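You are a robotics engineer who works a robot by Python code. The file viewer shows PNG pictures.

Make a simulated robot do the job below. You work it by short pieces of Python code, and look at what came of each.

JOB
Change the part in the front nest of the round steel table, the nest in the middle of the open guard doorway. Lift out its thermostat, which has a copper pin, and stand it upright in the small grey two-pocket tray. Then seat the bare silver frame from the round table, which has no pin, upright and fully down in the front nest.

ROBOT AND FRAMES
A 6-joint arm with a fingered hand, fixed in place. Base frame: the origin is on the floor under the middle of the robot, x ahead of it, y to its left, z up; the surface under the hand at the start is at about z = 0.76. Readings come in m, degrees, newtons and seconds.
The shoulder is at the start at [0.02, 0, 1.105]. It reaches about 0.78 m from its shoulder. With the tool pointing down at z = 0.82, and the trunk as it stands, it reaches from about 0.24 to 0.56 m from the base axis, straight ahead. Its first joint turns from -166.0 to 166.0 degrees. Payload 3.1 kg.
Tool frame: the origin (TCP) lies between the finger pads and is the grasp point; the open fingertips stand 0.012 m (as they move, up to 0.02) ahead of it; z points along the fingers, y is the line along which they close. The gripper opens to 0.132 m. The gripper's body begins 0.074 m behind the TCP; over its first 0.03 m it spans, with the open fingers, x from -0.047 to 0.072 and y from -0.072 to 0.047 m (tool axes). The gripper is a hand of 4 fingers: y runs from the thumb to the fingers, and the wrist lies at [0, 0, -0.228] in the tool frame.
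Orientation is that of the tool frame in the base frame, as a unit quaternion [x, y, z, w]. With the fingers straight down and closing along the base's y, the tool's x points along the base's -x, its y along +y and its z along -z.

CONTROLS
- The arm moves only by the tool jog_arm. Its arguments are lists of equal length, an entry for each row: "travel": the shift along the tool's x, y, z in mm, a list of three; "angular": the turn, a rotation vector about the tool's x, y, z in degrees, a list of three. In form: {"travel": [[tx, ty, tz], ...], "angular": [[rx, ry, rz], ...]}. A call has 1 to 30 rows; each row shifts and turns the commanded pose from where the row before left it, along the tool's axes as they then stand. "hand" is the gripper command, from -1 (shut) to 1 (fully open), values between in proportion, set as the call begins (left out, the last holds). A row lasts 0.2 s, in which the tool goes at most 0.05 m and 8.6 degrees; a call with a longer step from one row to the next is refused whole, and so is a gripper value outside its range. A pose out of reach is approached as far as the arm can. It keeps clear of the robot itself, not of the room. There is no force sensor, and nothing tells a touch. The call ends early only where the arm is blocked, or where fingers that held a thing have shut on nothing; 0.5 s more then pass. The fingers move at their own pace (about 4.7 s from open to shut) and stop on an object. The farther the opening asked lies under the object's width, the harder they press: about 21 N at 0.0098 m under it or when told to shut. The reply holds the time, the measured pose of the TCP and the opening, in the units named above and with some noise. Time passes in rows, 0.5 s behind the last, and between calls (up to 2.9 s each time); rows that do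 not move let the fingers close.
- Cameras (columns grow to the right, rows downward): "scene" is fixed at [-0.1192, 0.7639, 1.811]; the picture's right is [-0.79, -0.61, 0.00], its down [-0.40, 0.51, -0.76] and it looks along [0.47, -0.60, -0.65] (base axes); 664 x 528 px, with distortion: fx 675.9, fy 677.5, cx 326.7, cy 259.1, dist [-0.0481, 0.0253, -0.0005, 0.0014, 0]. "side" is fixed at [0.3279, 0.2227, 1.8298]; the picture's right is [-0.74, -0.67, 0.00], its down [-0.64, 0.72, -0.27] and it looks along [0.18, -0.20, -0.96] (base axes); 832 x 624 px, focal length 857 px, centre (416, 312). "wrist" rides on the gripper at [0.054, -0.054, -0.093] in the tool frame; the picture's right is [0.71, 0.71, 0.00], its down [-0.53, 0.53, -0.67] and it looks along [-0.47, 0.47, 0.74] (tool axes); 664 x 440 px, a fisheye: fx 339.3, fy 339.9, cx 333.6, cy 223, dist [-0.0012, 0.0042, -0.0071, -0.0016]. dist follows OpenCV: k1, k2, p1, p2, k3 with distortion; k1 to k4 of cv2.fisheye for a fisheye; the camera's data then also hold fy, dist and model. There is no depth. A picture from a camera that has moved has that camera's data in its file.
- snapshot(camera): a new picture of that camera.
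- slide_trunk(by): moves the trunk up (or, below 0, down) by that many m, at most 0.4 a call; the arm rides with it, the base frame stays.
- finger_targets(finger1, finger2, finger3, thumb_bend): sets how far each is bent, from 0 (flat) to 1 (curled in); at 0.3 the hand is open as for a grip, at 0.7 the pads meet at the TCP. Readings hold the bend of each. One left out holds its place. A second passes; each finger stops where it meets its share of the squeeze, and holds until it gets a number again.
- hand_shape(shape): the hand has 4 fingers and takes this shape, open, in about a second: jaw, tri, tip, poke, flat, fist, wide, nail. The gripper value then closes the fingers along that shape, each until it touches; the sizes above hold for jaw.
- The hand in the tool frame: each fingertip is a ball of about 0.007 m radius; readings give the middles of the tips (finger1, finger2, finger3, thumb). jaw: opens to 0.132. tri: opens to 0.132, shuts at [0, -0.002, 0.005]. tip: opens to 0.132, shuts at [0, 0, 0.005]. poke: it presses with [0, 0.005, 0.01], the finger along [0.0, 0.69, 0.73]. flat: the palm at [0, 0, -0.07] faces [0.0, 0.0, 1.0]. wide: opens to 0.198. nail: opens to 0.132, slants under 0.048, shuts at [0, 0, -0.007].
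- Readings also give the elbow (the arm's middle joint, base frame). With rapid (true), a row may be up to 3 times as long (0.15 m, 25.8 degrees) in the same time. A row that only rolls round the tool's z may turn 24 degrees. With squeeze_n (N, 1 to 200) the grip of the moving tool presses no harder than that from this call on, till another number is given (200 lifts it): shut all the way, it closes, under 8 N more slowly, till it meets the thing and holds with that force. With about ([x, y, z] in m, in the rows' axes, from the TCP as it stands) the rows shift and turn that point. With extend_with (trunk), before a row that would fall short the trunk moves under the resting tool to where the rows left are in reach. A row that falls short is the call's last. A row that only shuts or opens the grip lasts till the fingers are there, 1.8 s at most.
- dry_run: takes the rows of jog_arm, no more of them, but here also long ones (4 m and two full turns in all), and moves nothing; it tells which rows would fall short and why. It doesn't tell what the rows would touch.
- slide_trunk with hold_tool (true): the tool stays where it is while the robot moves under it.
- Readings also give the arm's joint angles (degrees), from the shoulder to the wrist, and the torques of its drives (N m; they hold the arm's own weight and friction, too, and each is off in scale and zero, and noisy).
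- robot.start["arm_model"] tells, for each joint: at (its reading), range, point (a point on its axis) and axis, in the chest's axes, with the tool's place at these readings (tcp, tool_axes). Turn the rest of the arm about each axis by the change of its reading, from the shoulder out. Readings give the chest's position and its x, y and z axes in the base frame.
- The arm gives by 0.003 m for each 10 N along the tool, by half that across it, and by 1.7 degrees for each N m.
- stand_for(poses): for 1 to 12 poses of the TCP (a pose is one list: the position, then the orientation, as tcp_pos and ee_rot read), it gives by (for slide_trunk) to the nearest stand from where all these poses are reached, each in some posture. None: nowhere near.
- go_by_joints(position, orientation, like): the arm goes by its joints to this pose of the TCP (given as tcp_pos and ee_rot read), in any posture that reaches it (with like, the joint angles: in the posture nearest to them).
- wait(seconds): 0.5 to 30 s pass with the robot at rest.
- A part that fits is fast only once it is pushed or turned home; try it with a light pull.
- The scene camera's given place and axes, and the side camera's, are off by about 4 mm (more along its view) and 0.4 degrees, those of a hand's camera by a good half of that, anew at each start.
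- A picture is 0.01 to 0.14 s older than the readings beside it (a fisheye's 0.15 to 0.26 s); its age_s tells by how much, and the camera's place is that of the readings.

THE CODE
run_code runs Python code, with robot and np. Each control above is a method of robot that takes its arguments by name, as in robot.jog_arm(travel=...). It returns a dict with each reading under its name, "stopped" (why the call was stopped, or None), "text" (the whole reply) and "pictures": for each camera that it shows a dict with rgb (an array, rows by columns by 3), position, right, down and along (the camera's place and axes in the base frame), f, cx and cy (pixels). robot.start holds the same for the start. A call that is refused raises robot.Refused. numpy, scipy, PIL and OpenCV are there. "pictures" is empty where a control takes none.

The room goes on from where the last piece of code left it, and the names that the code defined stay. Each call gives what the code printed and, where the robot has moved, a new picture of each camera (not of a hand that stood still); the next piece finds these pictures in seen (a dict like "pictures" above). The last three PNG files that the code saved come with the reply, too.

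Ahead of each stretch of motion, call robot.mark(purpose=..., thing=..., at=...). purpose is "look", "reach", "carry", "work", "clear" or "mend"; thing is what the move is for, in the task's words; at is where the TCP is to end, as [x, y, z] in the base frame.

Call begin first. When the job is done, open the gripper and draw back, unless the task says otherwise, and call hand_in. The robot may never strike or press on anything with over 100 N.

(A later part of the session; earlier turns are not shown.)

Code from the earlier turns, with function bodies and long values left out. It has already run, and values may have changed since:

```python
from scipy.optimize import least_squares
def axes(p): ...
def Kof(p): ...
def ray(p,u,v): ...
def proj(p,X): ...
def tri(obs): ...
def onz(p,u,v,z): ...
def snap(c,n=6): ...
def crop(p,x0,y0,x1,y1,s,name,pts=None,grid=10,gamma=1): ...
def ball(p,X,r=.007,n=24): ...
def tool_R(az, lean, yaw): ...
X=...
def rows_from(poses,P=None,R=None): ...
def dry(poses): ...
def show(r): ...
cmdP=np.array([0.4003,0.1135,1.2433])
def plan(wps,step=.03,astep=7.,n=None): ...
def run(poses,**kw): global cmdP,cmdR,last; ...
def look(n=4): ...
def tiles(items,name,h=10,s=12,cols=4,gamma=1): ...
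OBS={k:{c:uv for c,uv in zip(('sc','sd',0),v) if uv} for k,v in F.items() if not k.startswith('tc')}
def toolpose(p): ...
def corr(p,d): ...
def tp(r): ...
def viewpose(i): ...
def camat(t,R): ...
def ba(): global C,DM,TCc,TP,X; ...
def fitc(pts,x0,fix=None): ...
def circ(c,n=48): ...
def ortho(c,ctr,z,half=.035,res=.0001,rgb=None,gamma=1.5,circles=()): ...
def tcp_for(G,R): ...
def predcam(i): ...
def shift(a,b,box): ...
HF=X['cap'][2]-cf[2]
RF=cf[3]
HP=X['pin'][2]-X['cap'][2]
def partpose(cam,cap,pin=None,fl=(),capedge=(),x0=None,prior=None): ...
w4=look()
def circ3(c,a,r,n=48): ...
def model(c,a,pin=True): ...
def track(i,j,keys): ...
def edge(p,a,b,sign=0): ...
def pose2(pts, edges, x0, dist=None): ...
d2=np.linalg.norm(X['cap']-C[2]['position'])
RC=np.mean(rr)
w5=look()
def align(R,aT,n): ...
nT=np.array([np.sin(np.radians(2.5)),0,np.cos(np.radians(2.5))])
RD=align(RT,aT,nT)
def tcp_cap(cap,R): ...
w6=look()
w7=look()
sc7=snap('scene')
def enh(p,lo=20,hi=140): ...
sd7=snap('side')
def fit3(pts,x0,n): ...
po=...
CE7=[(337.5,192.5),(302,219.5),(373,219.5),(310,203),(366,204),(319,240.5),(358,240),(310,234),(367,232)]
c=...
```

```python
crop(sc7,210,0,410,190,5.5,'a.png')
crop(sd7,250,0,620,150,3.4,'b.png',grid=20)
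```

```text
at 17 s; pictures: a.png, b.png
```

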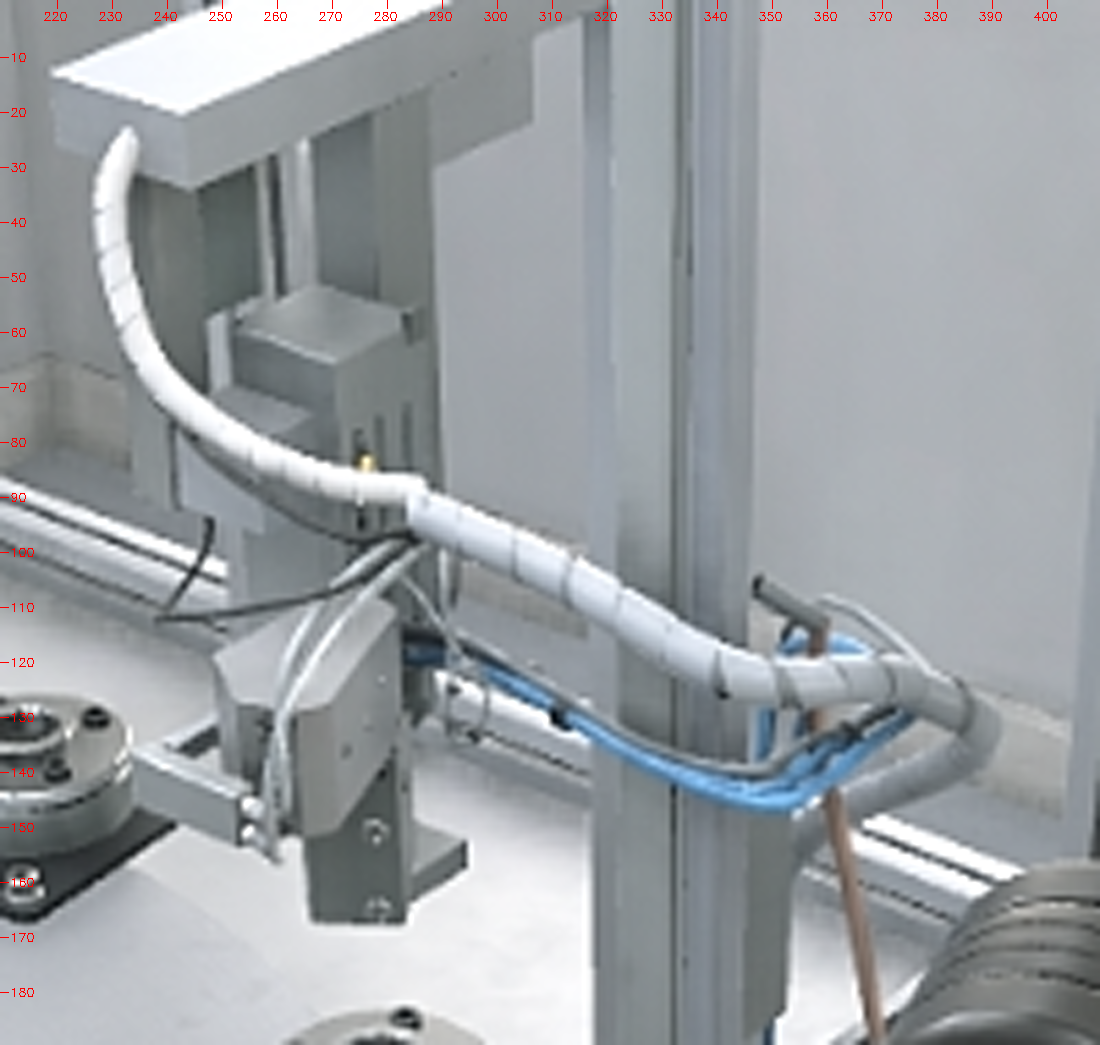

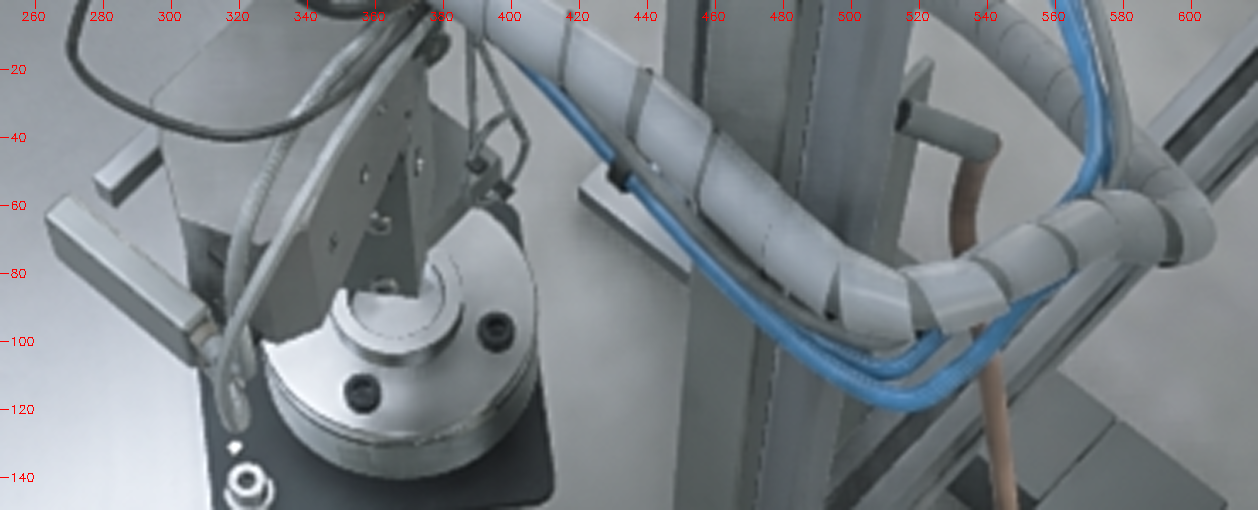

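```python
def dens(L,n=200):
    L=np.array(L,float);s=np.r_[0,np.cumsum(np.linalg.norm(np.diff(L,axis=0),axis=1))];t=np.linspace(0,s[-1],n);return np.c_[np.interp(t,s,L[:,0]),np.interp(t,s,L[:,1])]
OB=[]
for nm,La,Lb in(('spiral',[(380,0),(415,15),(440,35),(470,62),(495,86),(520,90),(560,72),(595,65)],[(270,86),(285,91),(313,105),(341,122),(355,124),(372,122),(386,128)]),
('blue',[(405,22),(431,52),(470,92),(500,114),(520,118),(545,100)],[(290,119),(311,130),(330,140),(350,146),(365,140),(376,130)]),
('loop',[(318,125),(315,110),(322,90),(340,55),(360,22),(374,5)],[(260,156),(258,146),(262,128),(272,110),(285,98)]),
('thin',[(272,15),(290,32),(320,39),(350,25)],[(248,95),(244,105),(238,112),(255,110),(275,103),(285,98)])):
    D=dens(Lb)
    for u,v in La:
        rs=[tri([(C['sd'],u,v),(C['sc'],*q)]) for q in D];b=min(rs,key=lambda z:z[1][0]);OB.append((nm,b[0]));print(nm,b[0],b[1][0])
for nm,a_,b_ in(('sensor',(234,136),(263.5,63)),('sensor',(253.5,145),(303,98)),('sensor',(253.5,153),(306,107)),('head',(263.5,129),(326,72)),('head',(265,152),(331,101)),('head',(270,151),(344,95)),('low',(266.5,167),(351,85)),('low',(283.5,167.5),(373,87))):
    b=tri([(C['sc'],*a_),(C['sd'],*b_)]);OB.append((nm,b[0]));print(nm,b[0],b[1][0])
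def segd(p,a,b):
    t=np.clip((p-a)@(b-a)/((b-a)@(b-a)),0,1);return np.linalg.norm(p-a-t*(b-a)),t
def clear(P,R):
    wz=P+R.apply([0,0,-.228]);sh=np.array([.021,0,1.224]);d=wz-sh;L=np.linalg.norm(d);u=d/L;up=np.array([0,0,1])-u*u[2];up/=np.linalg.norm(up)
    el=sh+d/2+up*np.sqrt(max(.2746**2-(L/2)**2,0))
    o=[f'L {L:.4f} wrist {wz.round(3)}']
    for lab,a_,b_ in(('hand',P,wz),('fore',el,wz)):
        m=min((segd(q,a_,b_)+(nm,) for nm,q in OB));o.append(f'{lab} {m[0]:.3f} t{m[1]:.2f} {m[2]}')
    print(*o)
for az,le in((5,10),(-10,11),(-20,12)):
    for dz in(0,.03,.06): clear(np.array([.6,.0596,.986+dz]),tool_R(az,le,-44))
```

```text
spiral [ 0.6136 -0.0588  1.2707] 0.1
spiral [ 0.5917 -0.0738  1.2567] 0.1
spiral [ 0.5677 -0.0757  1.2522] 0.1
spiral [ 0.5378 -0.0772  1.2445] 0.1
spiral [ 0.5116 -0.0769  1.2392] 0.1
spiral [ 0.4963 -0.0891  1.2351] 0.1
spiral [ 0.4861 -0.1285  1.2235] 0.1
spiral [ 0.4747 -0.1662  1.2   ] 0.2
blue [ 0.6245 -0.0976  1.1891] 0.1
blue [ 0.5877 -0.0895  1.1913] 0.1
blue [ 0.5388 -0.0832  1.1905] 0.1
blue [ 0.5062 -0.083   1.1932] 0.0
blue [ 0.4914 -0.0905  1.1942] 0.1
blue [ 0.4872 -0.1181  1.1918] 0.2
loop [0.614  0.0222 1.1877] 0.0
loop [0.6221 0.016  1.1944] 0.1
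loop [ 0.6509 -0.0161  1.1516] 0.0
loop [ 0.6149 -0.0133  1.2489] 0.0
loop [ 0.6211 -0.0432  1.2526] 0.0
loop [ 0.6212 -0.0596  1.2565] 0.0
thin [ 0.6897 -0.011   1.2304] 0.0
thin [ 0.6616 -0.005   1.2418] 0.0
thin [ 0.6331 -0.0111  1.2543] 0.0
thin [ 0.6229 -0.0343  1.2568] 0.1
sensor [0.6862 0.0114 1.1906] 0.6
sensor [0.6386 0.0122 1.1892] 1.3
sensor [0.6399 0.0115 1.1719] 0.6
head [ 0.6291 -0.008   1.2154] 0.2
head [ 0.6296 -0.0079  1.1683] 0.4
head [ 0.6272 -0.0201  1.1653] 0.5
low [ 0.6627 -0.0524  1.101 ] 5.8
low [ 0.641  -0.0685  1.1004] 0.2
L 0.5426 wrist [0.561 0.056 1.211] hand 0.060 t0.86 loop fore 0.067 t1.00 loop
L 0.5427 wrist [0.561 0.056 1.241] hand 0.056 t0.73 loop fore 0.082 t1.00 loop
L 0.5445 wrist [0.561 0.056 1.271] hand 0.052 t0.60 loop fore 0.091 t1.00 loop
L 0.5405 wrist [0.557 0.067 1.21 ] hand 0.068 t0.85 loop fore 0.076 t1.00 loop
L 0.5406 wrist [0.557 0.067 1.24 ] hand 0.063 t0.72 loop fore 0.089 t1.00 loop
L 0.5423 wrist [0.557 0.067 1.27 ] hand 0.058 t0.59 loop fore 0.101 t1.00 loop
L 0.5400 wrist [0.555 0.076 1.209] hand 0.074 t0.84 loop fore 0.082 t1.00 loop
L 0.5400 wrist [0.555 0.076 1.239] hand 0.068 t0.71 loop fore 0.095 t1.00 loop
L 0.5417 wrist [0.555 0.076 1.269] hand 0.063 t0.58 loop fore 0.109 t1.00 loop
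at 17 s; pictures: none, as the robot has not moved
```

```python
up=cmdP+nT*.075
robot.mark(purpose='clear',thing='thermostat',at=up.tolist())
p1=cmdP+nT*.0035;p2=cmdP+nT*.005
keep=cmdP.copy();cmdP=p2;ps=plan([(up,RD)],step=.02);cmdP=keep
r=run([(p1,RD),(p1+nT*.0005,RD),(p1+nT*.001,RD),(p2,RD)]+ps,hand=.046/.066-1)
w8=look();sc8=snap('scene');c8=predcam(8)
crop(enh(w8,10,180),240,0,450,230,4.5,'a.png')
crop(sc8,265,345,360,425,11,'b.png',gamma=.8)
```

```text
clock: 19.8
tcp_pos: [0.4013, 0.1265, 0.8715]
ee_rot: [0.333, 0.943, 0.002, -0.018]
opening: 0.0472
shape: jaw
bend: [0.56, 0.56, 0.56, 0.55]
fingertips: [[0.0291, -0.0001, 0.0051], [0.0003, 0.0291, 0.0048], [-0.0302, 0.0004, 0.0052], [-0.0003, -0.0301, 0.005]]
joint angles: [-17.3, 61.1, 0.0, 92.5, 3.3, 27.7, -36.7]
joint torques: [0.51, -14.45, 1.23, -3.13, -0.01, 0.01, 0.11]
elbow: [0.2631, 0.0764, 1.327]
joints allow a turn about the tool's z of: [210.0, -130.0]
trunk travel left (down, up): [-0.349, 0.036]
chest position: [0.0006, 0.0024, 1.2246]
chest axes: [[1.0, 0.0, -0.0014], [0.0, 1.0, -0.0011], [0.0014, 0.0011, 1.0]]
cmd [0.4042 0.1257 0.8707] [ 0.3345  0.9422  0.0036 -0.0188] stopped None
view 8 cam in cmd tool [ 0.0554 -0.0543 -0.0938]
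at 20 s; pictures: scene, wrist, side, a.png, b.png
```

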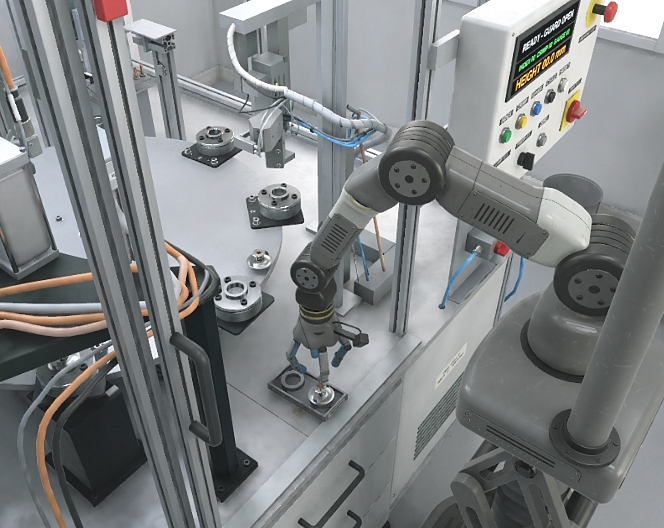

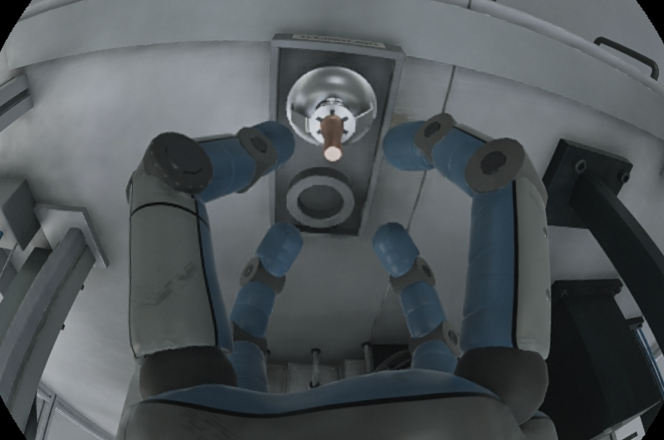

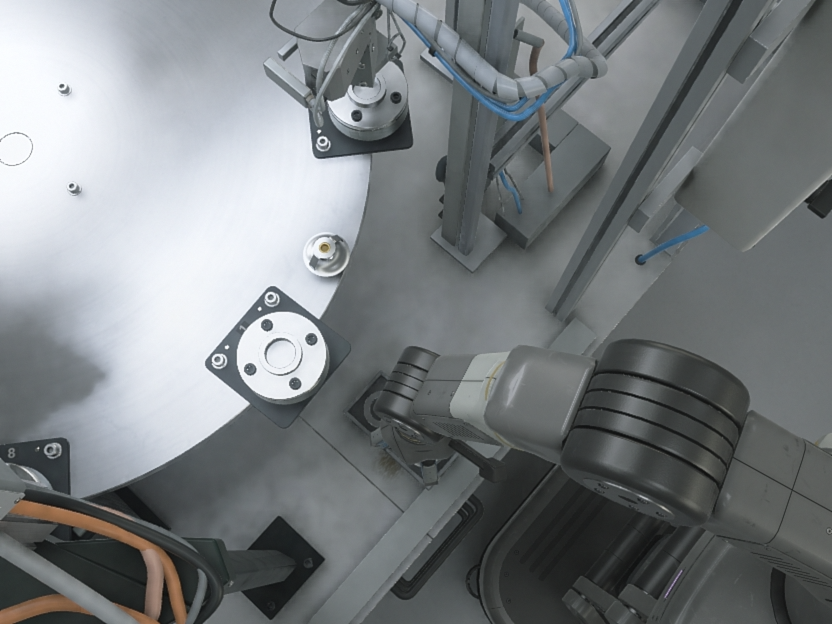

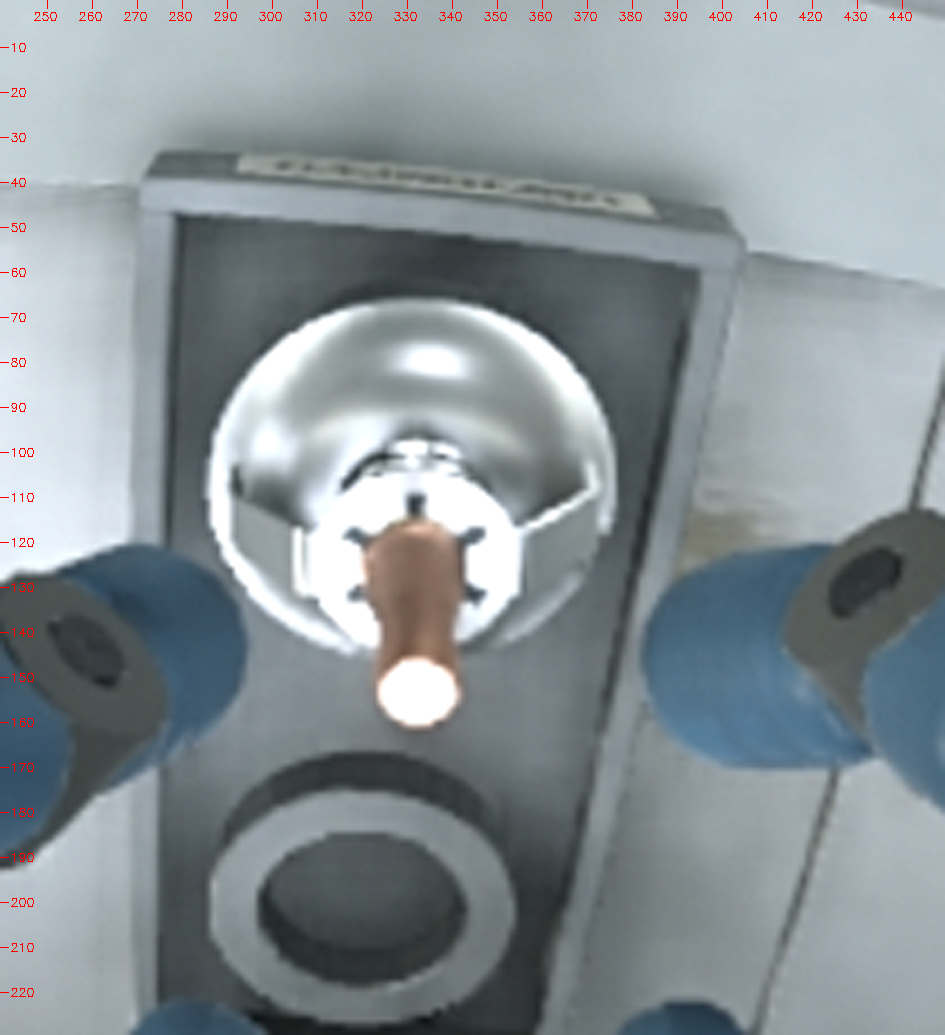

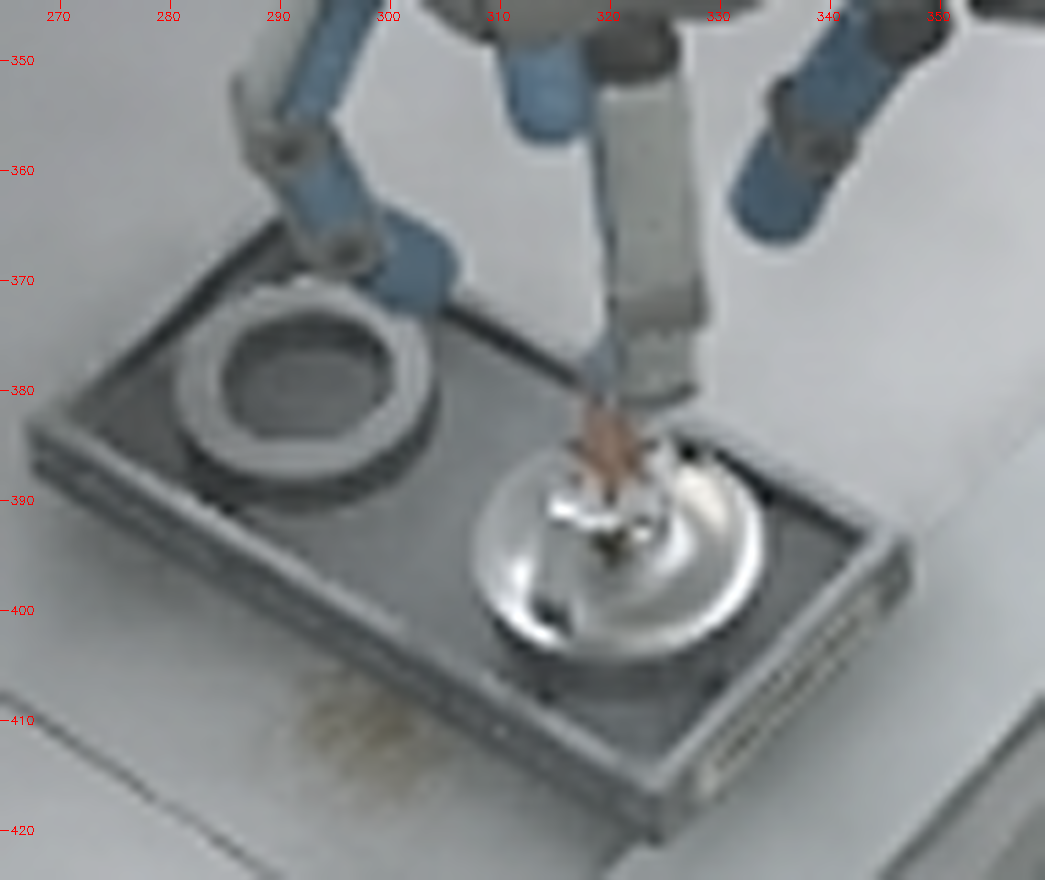

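```python
c,a=pose2([(c8,0,(331.7,125),.7),(c8,HP,(332.4,153.4),.5),(C['sc'],0,(320,387.5),.7)],[(c8,-HF,RF,[(332,65.7),(286,108),(376.3,106),(300,77),(363,77),(315,143),(352,142)],.0003)],[.4,.125,.806])
RFR=tool_R(-3,10.5,-44)
PF=tcp_for(X['ftop']-[0,0,.0068],RFR)+[.0014,.0004,-.0008]
robot.mark(purpose='reach',thing='bare silver frame',at=PF.tolist())
ps=plan([([.432,.105,.995],tool_R(0,4,-41)),([.52,.074,1.045],tool_R(-3,9,-43)),(PF+[-.004,0,.038],RFR),(PF+[0,0,.004],RFR)],step=.025)
print(np.array([p for p,_ in ps]).round(3))
for p,R in ps[-9:]: clear(p,R)
tx=dry(ps);print(tx)
assert tx.startswith('every')
r=run(ps)
w9=look();c9=predcam(9);sc9=snap('scene')
crop(w9,240,70,440,260,5,'a.png',proj(c9,model(X['ftop'],np.array([0,0,1.]),False)),gamma=1.3)
```

```text
cap [0.4012 0.1248 0.8058] tilt toward x,y [ 3.5 -0. ] foot [0.3995 0.1248 0.7768] res [ 0.1 -0.3 -0.1  0.2  0.6 -0.3 -0.4  0.9 -0.   0.2  0.1 -1.   0.8]
[[0.404 0.125 0.881]
 [0.406 0.123 0.9  ]
 [0.409 0.12  0.928]
 [0.415 0.116 0.952]
 [0.422 0.111 0.974]
 [0.43  0.106 0.992]
 [0.442 0.1   1.008]
 [0.462 0.092 1.024]
 [0.486 0.084 1.037]
 [0.51  0.076 1.044]
 [0.535 0.071 1.044]
 [0.565 0.065 1.04 ]
 [0.589 0.061 1.033]
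 [0.599 0.06  1.022]
 [0.601 0.06  1.004]
 [0.601 0.06  0.994]]
L 0.4276 wrist [0.438 0.093 1.251] hand 0.183 t0.64 loop fore 0.185 t1.00 spiral
L 0.4457 wrist [0.457 0.085 1.263] hand 0.159 t0.58 loop fore 0.173 t1.00 spiral
L 0.4646 wrist [0.477 0.078 1.27 ] hand 0.135 t0.55 loop fore 0.162 t1.00 spiral
L 0.4849 wrist [0.498 0.073 1.269] hand 0.113 t0.56 loop fore 0.146 t1.00 loop
L 0.5114 wrist [0.526 0.067 1.265] hand 0.086 t0.60 loop fore 0.121 t1.00 loop
L 0.5330 wrist [0.549 0.063 1.258] hand 0.065 t0.65 loop fore 0.101 t1.00 loop
L 0.5401 wrist [0.557 0.062 1.246] hand 0.060 t0.70 loop fore 0.091 t1.00 loop
L 0.5417 wrist [0.559 0.062 1.228] hand 0.061 t0.78 loop fore 0.079 t1.00 loop
L 0.5420 wrist [0.559 0.062 1.218] hand 0.062 t0.82 loop fore 0.074 t1.00 loop
every row is in reach
fingertips at the last pose, as now bent (base frame): [[0.581, 0.08, 0.985], [0.621, 0.081, 0.993], [0.623, 0.039, 0.993], [0.581, 0.038, 0.986]]
clock: 23.3
tcp_pos: [0.6008, 0.0614, 0.9942]
ee_rot: [0.372, 0.924, 0.029, 0.085]
opening: 0.0472
shape: jaw
bend: [0.56, 0.56, 0.56, 0.55]
fingertips: [[0.0291, -0.0001, 0.0051], [0.0003, 0.0291, 0.0048], [-0.0302, 0.0004, 0.0052], [-0.0003, -0.0301, 0.005]]
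joint angles: [-6.6, 73.9, 0.0, 33.4, -1.9, 62.4, -38.9]
joint torques: [0.29, -19.04, 1.18, -4.64, -0.07, -0.26, 0.15]
elbow: [0.2905, 0.033, 1.2676]
joints allow a turn about the tool's z of: [210.0, -130.0]
trunk travel left (down, up): [-0.349, 0.036]
chest position: [0.001, 0.0021, 1.2246]
chest axes: [[1.0, 0.0, -0.0017], [0.0, 1.0, -0.0009], [0.0017, 0.0009, 1.0]]
cmd [0.6009 0.06   0.9936] [0.373  0.9233 0.0298 0.0865] stopped None
view 9 cam in cmd tool [ 0.0557 -0.0543 -0.095 ]
at 23 s; pictures: scene, wrist, side, a.png
```

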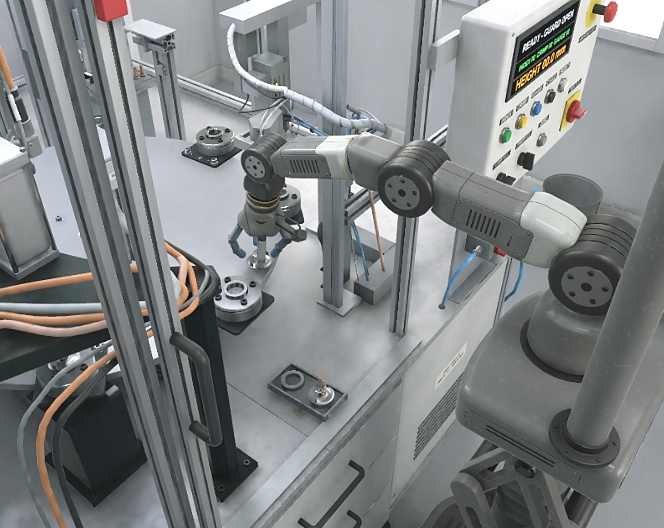

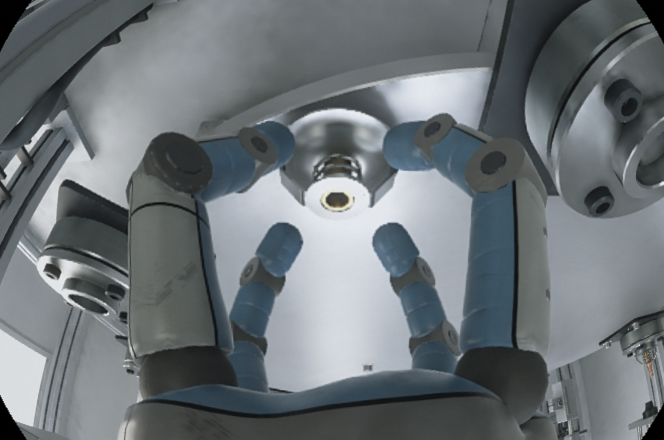

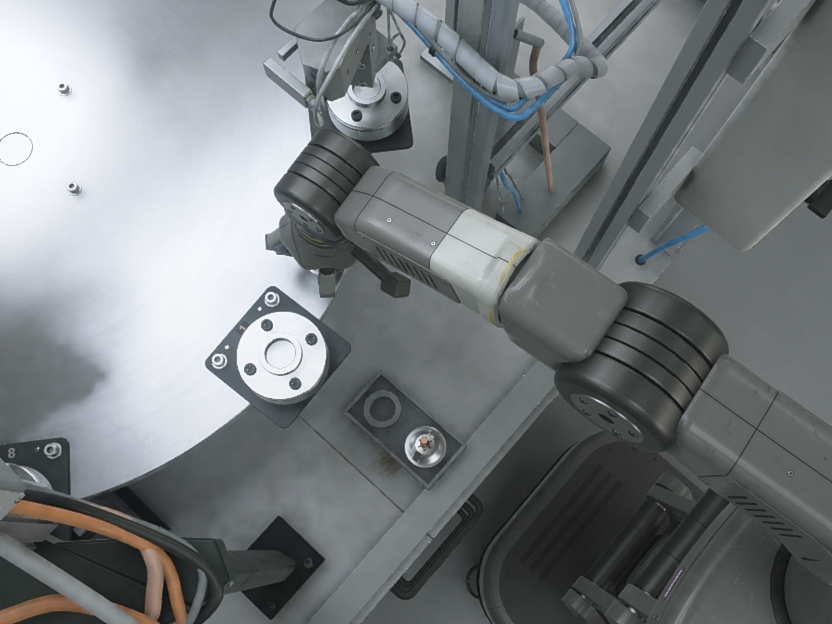

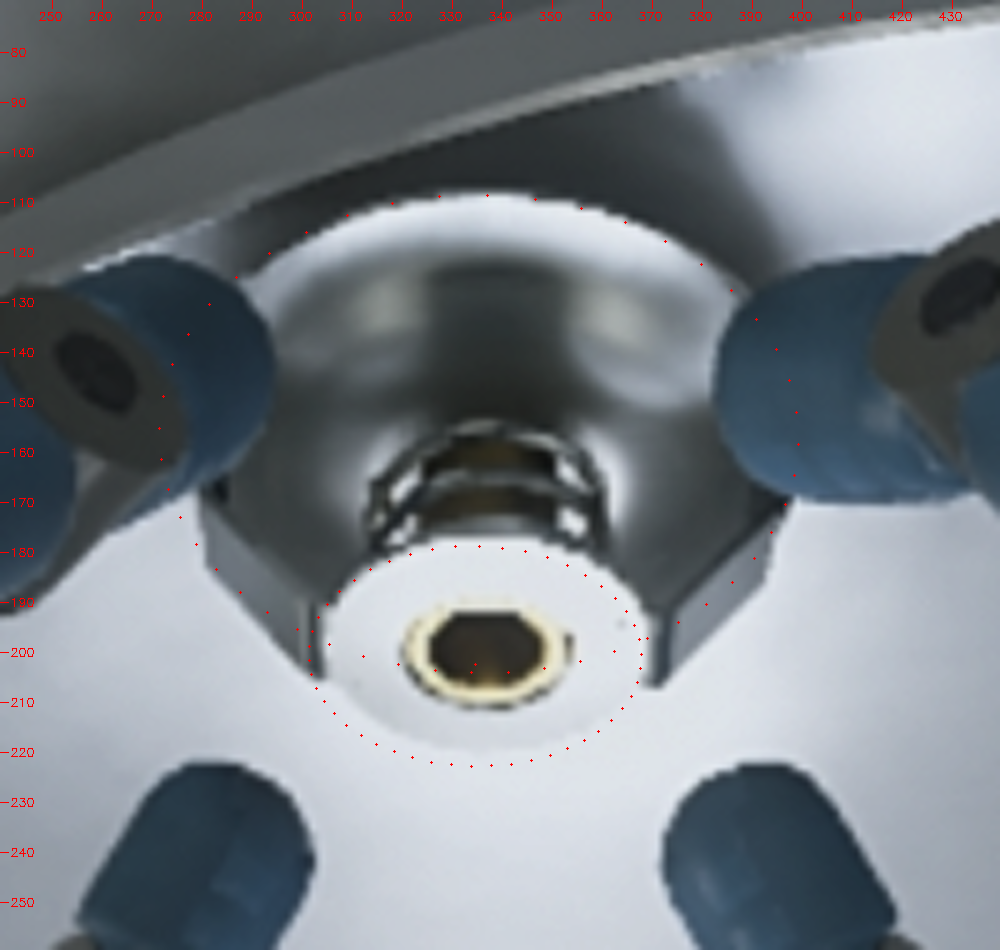

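```python
CE9=[(337,176.3),(304.2,198),(369.7,198),(312,184.5),(362,184.5),(337,220),(320,217),(355,216.5),(365,209)]
FL9=[(338,107.7),(289,124.5),(312,112.3),(365,113),(388,127.5)]
c,a=pose2([(c9,0,(337,199.8),.7)],[(c9,-HF,RF,FL9,.0003),(c9,0,.0116,CE9,.0003)],X['ftop'],(c9,d2*1.01))
t,R=viewpose(9);G=t+R.apply([0,0,.005]);print('t-cmd',t-cmdP,'cap-G',c-G,onz(c9,337,199.8,X['ftop'][2])-G,X['ftop']-G)
```

```text
cap [0.6018 0.0604 0.9898] tilt toward x,y [-0.1  0.5] foot [0.6019 0.0602 0.9608] res [-0.  -0.1  0.5  0.6 -0.4  0.2  0.6  0.2  0.3  0.2 -0.2 -0.2  0.1  0.4  0.3 -0.2 -1.7]
t-cmd [-0.00063151  0.00089617  0.00073664] cap-G [ 0.00067126 -0.00042778  0.00033616] [-0.00215054 -0.0004804   0.00286456] [-0.00076196 -0.00129535  0.00286456]
at 23 s; pictures: none, as the robot has not moved
```

```python
it=[(k,w9,*proj(c9,X[k])[0]) for k in('s1','s4','n2s','n2c','ftop')]
tiles(it,'a.png',h=18,s=9,cols=3,gamma=.7)
tw=t+R.apply(tp(.0296))
crop(sc9,220,205,300,285,12,'b.png',np.vstack([ball(C['sc'],q) for q in tw]))
```

```text
at 23 s; pictures: a.png, b.png
```

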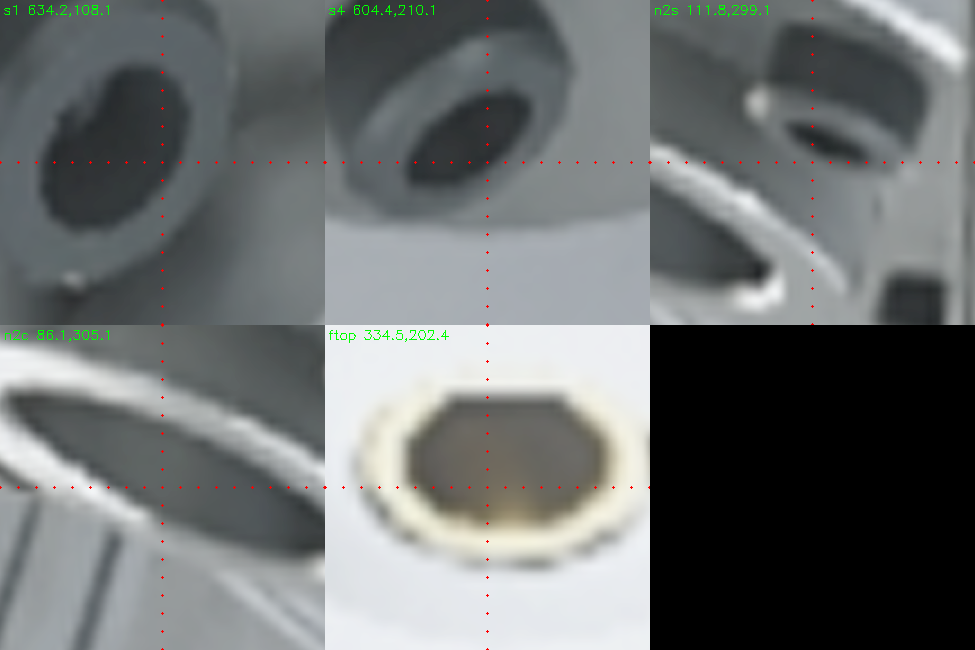

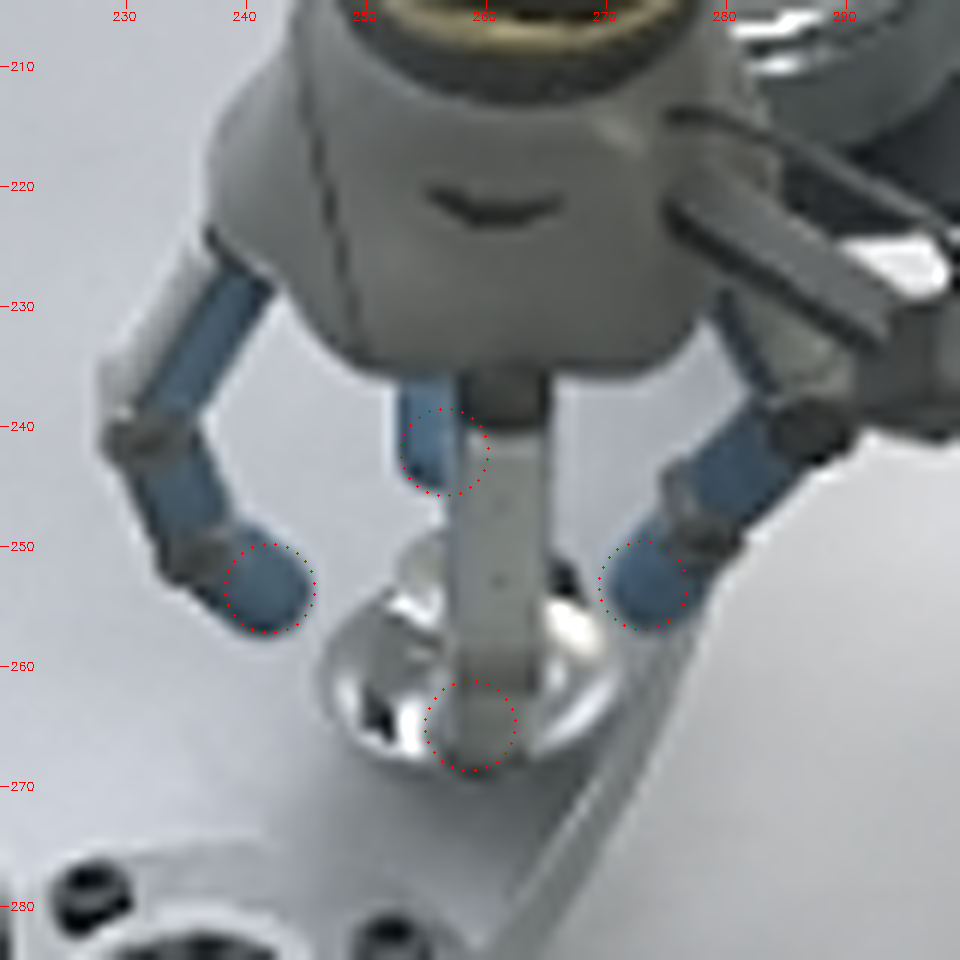

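```python
for k,d in dict(s1=(-5.4,-1.5),s4=(-2.1,-2.7),n2s=(1.9,-2.1),n2c=(1.1,-1.6),ftop=(2.3,-2.8)).items(): OBS[k][9]=tuple(proj(c9,X[k])[0]+d)
ba()
t,R=TP[9];G=t+R.apply([0,0,.005]);print('cap-G',X['ftop']-G)
```

```text
[[-4.15 -1.78  6.37  0.21 -0.02  0.23]
 [ 2.18 -2.9  -0.73 -0.18 -0.09  0.16]
 [-1.98  0.28  3.38 -0.04  0.15 -0.14]
 [ 1.34  0.1   0.19 -0.06 -0.02 -0.06]
 [ 0.38  0.93 -0.43 -0.02  0.01  0.04]
 [-0.75 -0.03  0.42  0.   -0.03  0.02]
 [-0.7  -0.25 -0.01  0.02 -0.01 -0.02]
 [-0.15  0.06 -1.2   0.02 -0.    0.03]
 [ 0.34 -0.05 -0.36  0.01 -0.01 -0.02]
 [-0.34  0.2  -0.44  0.    0.03 -0.02]
 [ 0.41 -0.28  0.59 -0.01 -0.02  0.04]
 [-0.34 -0.39  1.31  0.02  0.01  0.05]] mount sd [0.3  0.35 0.58 0.09 0.09 0.07]
tipres [-0.4  0.6  0.1 -0.5  0.3 -0.2 -0.2  0.7 -0.7  1.  -0.4 -0.3  0.1 -0.4  0.5  1.3  0.   0.9  0.2  0.2 -0.2  0.1  0.1  1.6 -0.2 -0.4  0.  -0.3  0.6 -0.1 -0.8
 -1.2  0.9 -0.7  1.5  0.7 -0.3 -0.   0.1  1.2 -1.   2.7 -2.   2.1]
view 0 true-cmd mm [ 1.1  1.  -0.7]
view 1 true-cmd mm [ 0.2  0.4 -0.1]
view 2 true-cmd mm [-1.7 -0.2  1.2]
view 3 true-cmd mm [-1.2 -0.8  0.7]
view 4 true-cmd mm [-1.2 -0.2 -0.8]
view 5 true-cmd mm [-0.5 -0.4  0. ]
view 6 true-cmd mm [-0.4 -0.1  0.5]
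view 7 true-cmd mm [-0.3 -0.2  3.5]
view 9 true-cmd mm [-1.   0.5  2. ]
pin [0.5525 0.1717 1.0576] [0.6 0.3 0.6] {'sc': 0.1, 'sd': 0.1, 0: 0.1, 1: 0.2, 2: 0.1}
ftop [0.6003 0.0599 0.9922] [0.6 0.4 0.7] {'sc': 0.2, 'sd': 0.3, 0: 0.6, 1: 0.3, 3: 0.1, 4: 0.1, 9: 0.3}
s1 [0.5406 0.1405 1.0048] [0.5 0.3 0.6] {'sc': 0.1, 'sd': 0.3, 0: 0.6, 1: 0.4, 3: 0.1, 4: 0.1, 9: 0.3}
s2 [0.5214 0.1837 1.005 ] [0.5 0.3 0.7] {'sc': 0.2, 'sd': 0.4, 0: 0.5, 1: 0.1, 2: 0.1, 3: 0.0, 4: 0.2}
s3 [0.5642 0.2029 1.0052] [0.6 0.4 0.7] {'sc': 0.3, 'sd': 0.2, 0: 1.2, 1: 0.3, 2: 0.5}
s4 [0.5835 0.1593 1.0051] [0.6 0.4 0.7] {'sd': 0.4, 0: 0.3, 1: 0.4, 'sc': 0.4, 9: 0.1}
pk1 [0.4716 0.125  0.7788] [0.8 0.5 1.9] {'sc': 0.1, 0: 0.3, 'sd': 0.2}
pk2 [0.3996 0.1251 0.7824] [0.7 0.5 1.9] {'sc': 0.1, 'sd': 0.1, 0: 0.1}
b1 [0.6101 0.1337 0.9755] [0.7 0.4 0.8] {'sd': 0.2, 0: 0.2, 1: 0.2, 2: 0.4}
n2c [ 0.6883 -0.1015  1.0065] [0.8 0.8 0.7] {'sc': 0.0, 'sd': 0.3, 0: 0.3, 2: 0.3, 3: 0.1, 4: 0.8, 9: 0.3}
n2b [ 0.6924 -0.0318  0.9753] [0.8 0.7 0.8] {'sc': 0.2, 'sd': 0.1, 0: 0.3, 2: 0.3, 3: 0.2, 4: 0.1}
n2s [ 0.6735 -0.0694  1.0051] [0.8 0.7 0.7] {'sc': 0.0, 'sd': 0.1, 0: 0.7, 2: 0.1, 3: 0.1, 4: 0.7, 9: 0.1}
b2 [0.6047 0.2173 0.9756] [0.7 0.4 0.8] {'sd': 0.2, 0: 0.1, 1: 0.2}
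b8 [0.6638 0.3929 0.9755] [0.9 0.7 0.8] {'sd': 0.2, 0: 1.4, 1: 0.4, 2: 0.2, 3: 0.1, 4: 0.3}
cap [0.5528 0.1719 1.0301] [0.6 0.3 0.7] {'sd': 0.2, 1: 0.4, 2: 0.2, 'sc': 0.4}
tL [0.3684 0.0935 0.7815] [0.7 0.5 1.8] {5: 0.2, 6: 0.2, 7: 0.2, 'sd': 0.6}
tR [0.3685 0.1565 0.7814] [0.6 0.5 1.3] {5: 0.3, 6: 0.1, 7: 0.3, 'sd': 0.1, 0: 0.8}
lL [0.3627 0.1003 0.7818] [0.8 0.5 2.3] {5: 0.0, 6: 0.2, 7: 0.2}
lR [0.363  0.1503 0.7803] [0.8 0.7 2.2] {5: 0.1, 6: 0.1, 7: 0.0}
fR [0.502  0.1558 0.7738] [0.8 0.4 0.9] {6: 0.2, 7: 0.2, 'sd': 0.1, 0: 0.2}
cap-G [-0.0004845  -0.00059603  0.00141795]
at 23 s; pictures: none, as the robot has not moved
```

```python
PF=cmdP+[-.0008,-.0006,-.0056]
robot.mark(purpose='reach',thing='bare silver frame',at=PF.tolist())
r=run([(cmdP*.35+PF*.65,RFR)]+[(PF,RFR)]*6,hand=-1,squeeze_n=10)
w10=look();c10=predcam(10);sc10=snap('scene')
crop(w10,240,70,440,270,5,'a.png',gamma=1)
crop(sc10,220,205,300,285,12,'b.png')
```

```text
clock: 25.2
tcp_pos: [0.5983, 0.0596, 0.9883]
ee_rot: [0.372, 0.924, 0.029, 0.085]
opening: 0.0235
shape: jaw
bend: [0.65, 0.68, 0.67, 0.61]
fingertips: [[0.0152, -0.0001, 0.0054], [-0.0003, 0.0117, 0.0037], [-0.0122, 0.0001, 0.0051], [0.0, -0.0174, 0.0036]]
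joint angles: [-6.5, 73.7, 0.0, 34.9, -1.9, 61.1, -39.0]
joint torques: [0.41, -18.15, 1.28, -4.59, -0.12, -0.18, 0.14]
elbow: [0.2905, 0.033, 1.2676]
joints allow a turn about the tool's z of: [210.0, -130.0]
trunk travel left (down, up): [-0.349, 0.036]
chest position: [0.0009, 0.0021, 1.2246]
chest axes: [[1.0, 0.0, -0.0016], [0.0, 1.0, -0.0009], [0.0016, 0.0009, 1.0]]
cmd [0.6001 0.0594 0.988 ] [0.373  0.9233 0.0298 0.0865] stopped None
view 10 cam in cmd tool [ 0.0538 -0.0552 -0.0949]
at 25 s; pictures: scene, wrist, side, a.png, b.png
```

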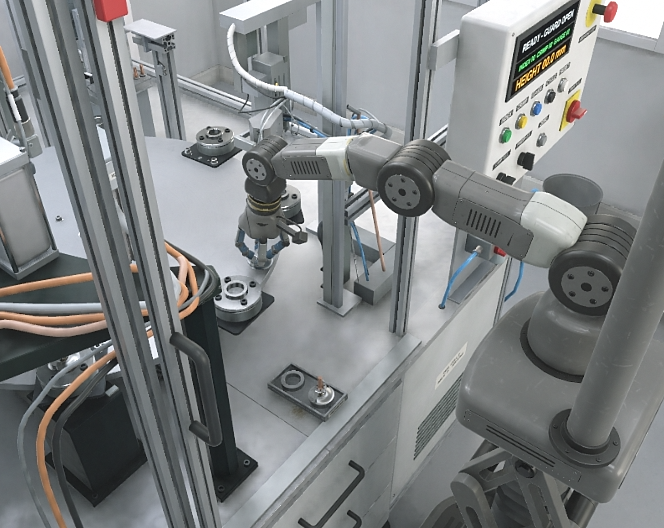

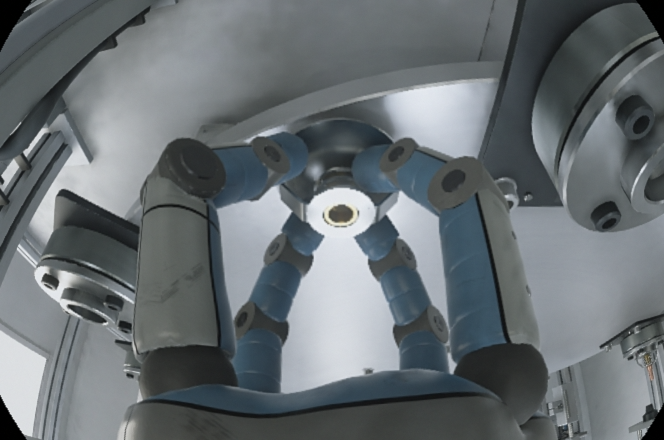

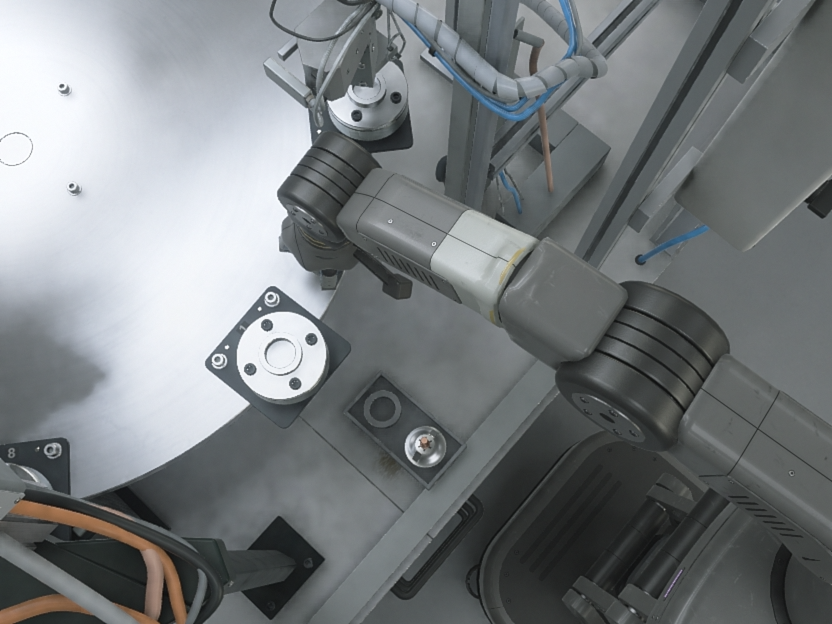

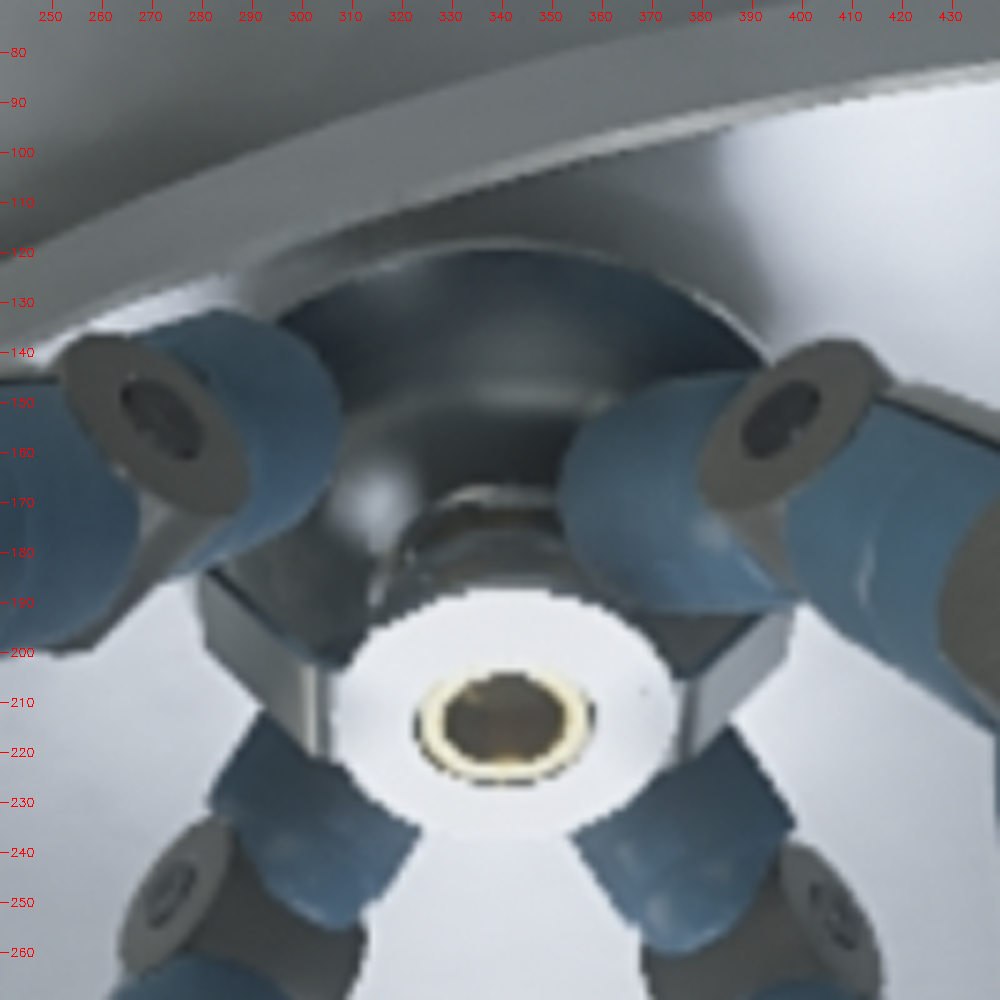

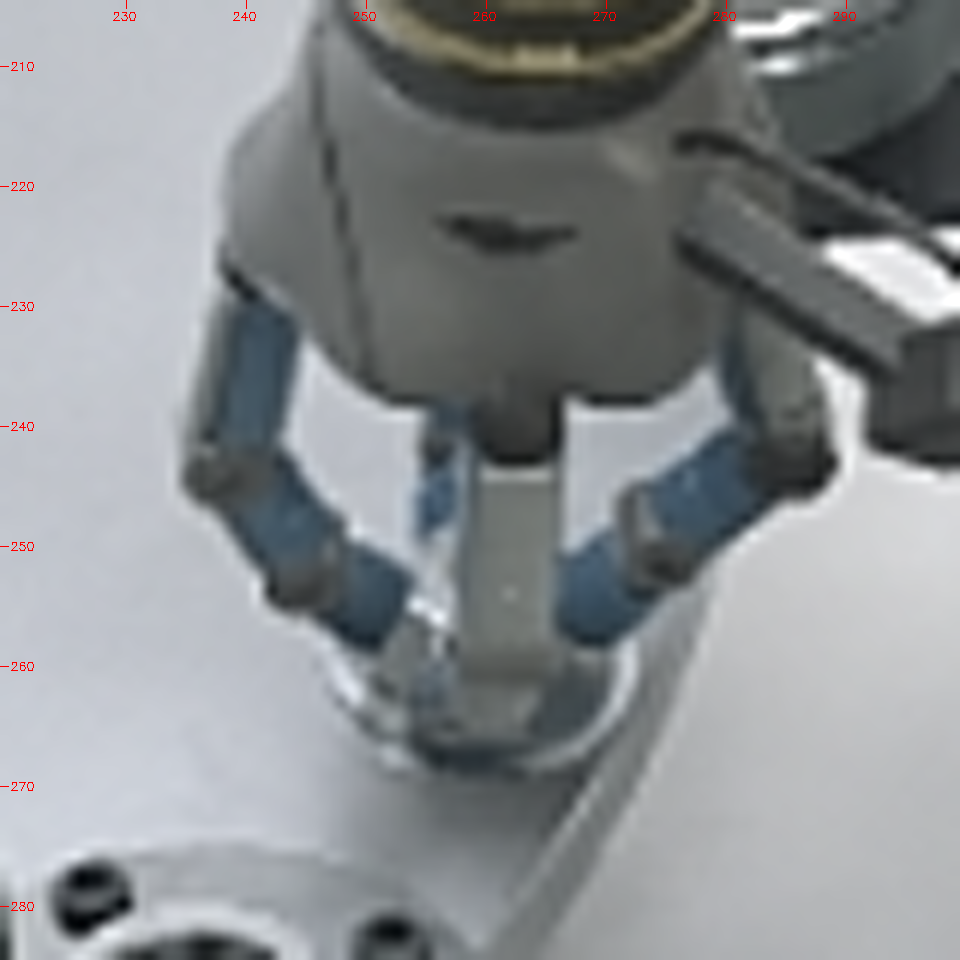

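```python
tgt=cmdP+[0,0,.014]
robot.mark(purpose='carry',thing='bare silver frame',at=tgt.tolist())
r=run(plan([(tgt,RFR)],step=.005))
w11=look();c11=predcam(11)
crop(w11,240,70,440,270,5,'a.png',gamma=1)
```

```text
clock: 26.4
tcp_pos: [0.6006, 0.0597, 1.0035]
ee_rot: [0.371, 0.924, 0.029, 0.086]
opening: 0.0234
shape: jaw
bend: [0.65, 0.68, 0.67, 0.61]
fingertips: [[0.0152, -0.0001, 0.0054], [-0.0003, 0.0117, 0.0037], [-0.0102, -0.0003, 0.0042], [0.0003, -0.0165, 0.0026]]
joint angles: [-6.4, 72.6, 0.0, 34.1, -1.9, 62.9, -39.0]
joint torques: [0.72, -18.65, 1.31, -5.15, -0.07, -0.15, 0.11]
elbow: [0.2899, 0.0315, 1.2727]
joints allow a turn about the tool's z of: [210.0, -130.0]
trunk travel left (down, up): [-0.349, 0.036]
chest position: [0.001, 0.0022, 1.2246]
chest axes: [[1.0, 0.0, -0.0018], [0.0, 1.0, -0.0009], [0.0018, 0.0009, 1.0]]
cmd [0.6001 0.0594 1.002 ] [0.373  0.9233 0.0298 0.0865] stopped None
view 11 cam in cmd tool [ 0.0533 -0.0542 -0.0942]
at 26 s; pictures: scene, wrist, side, a.png
```

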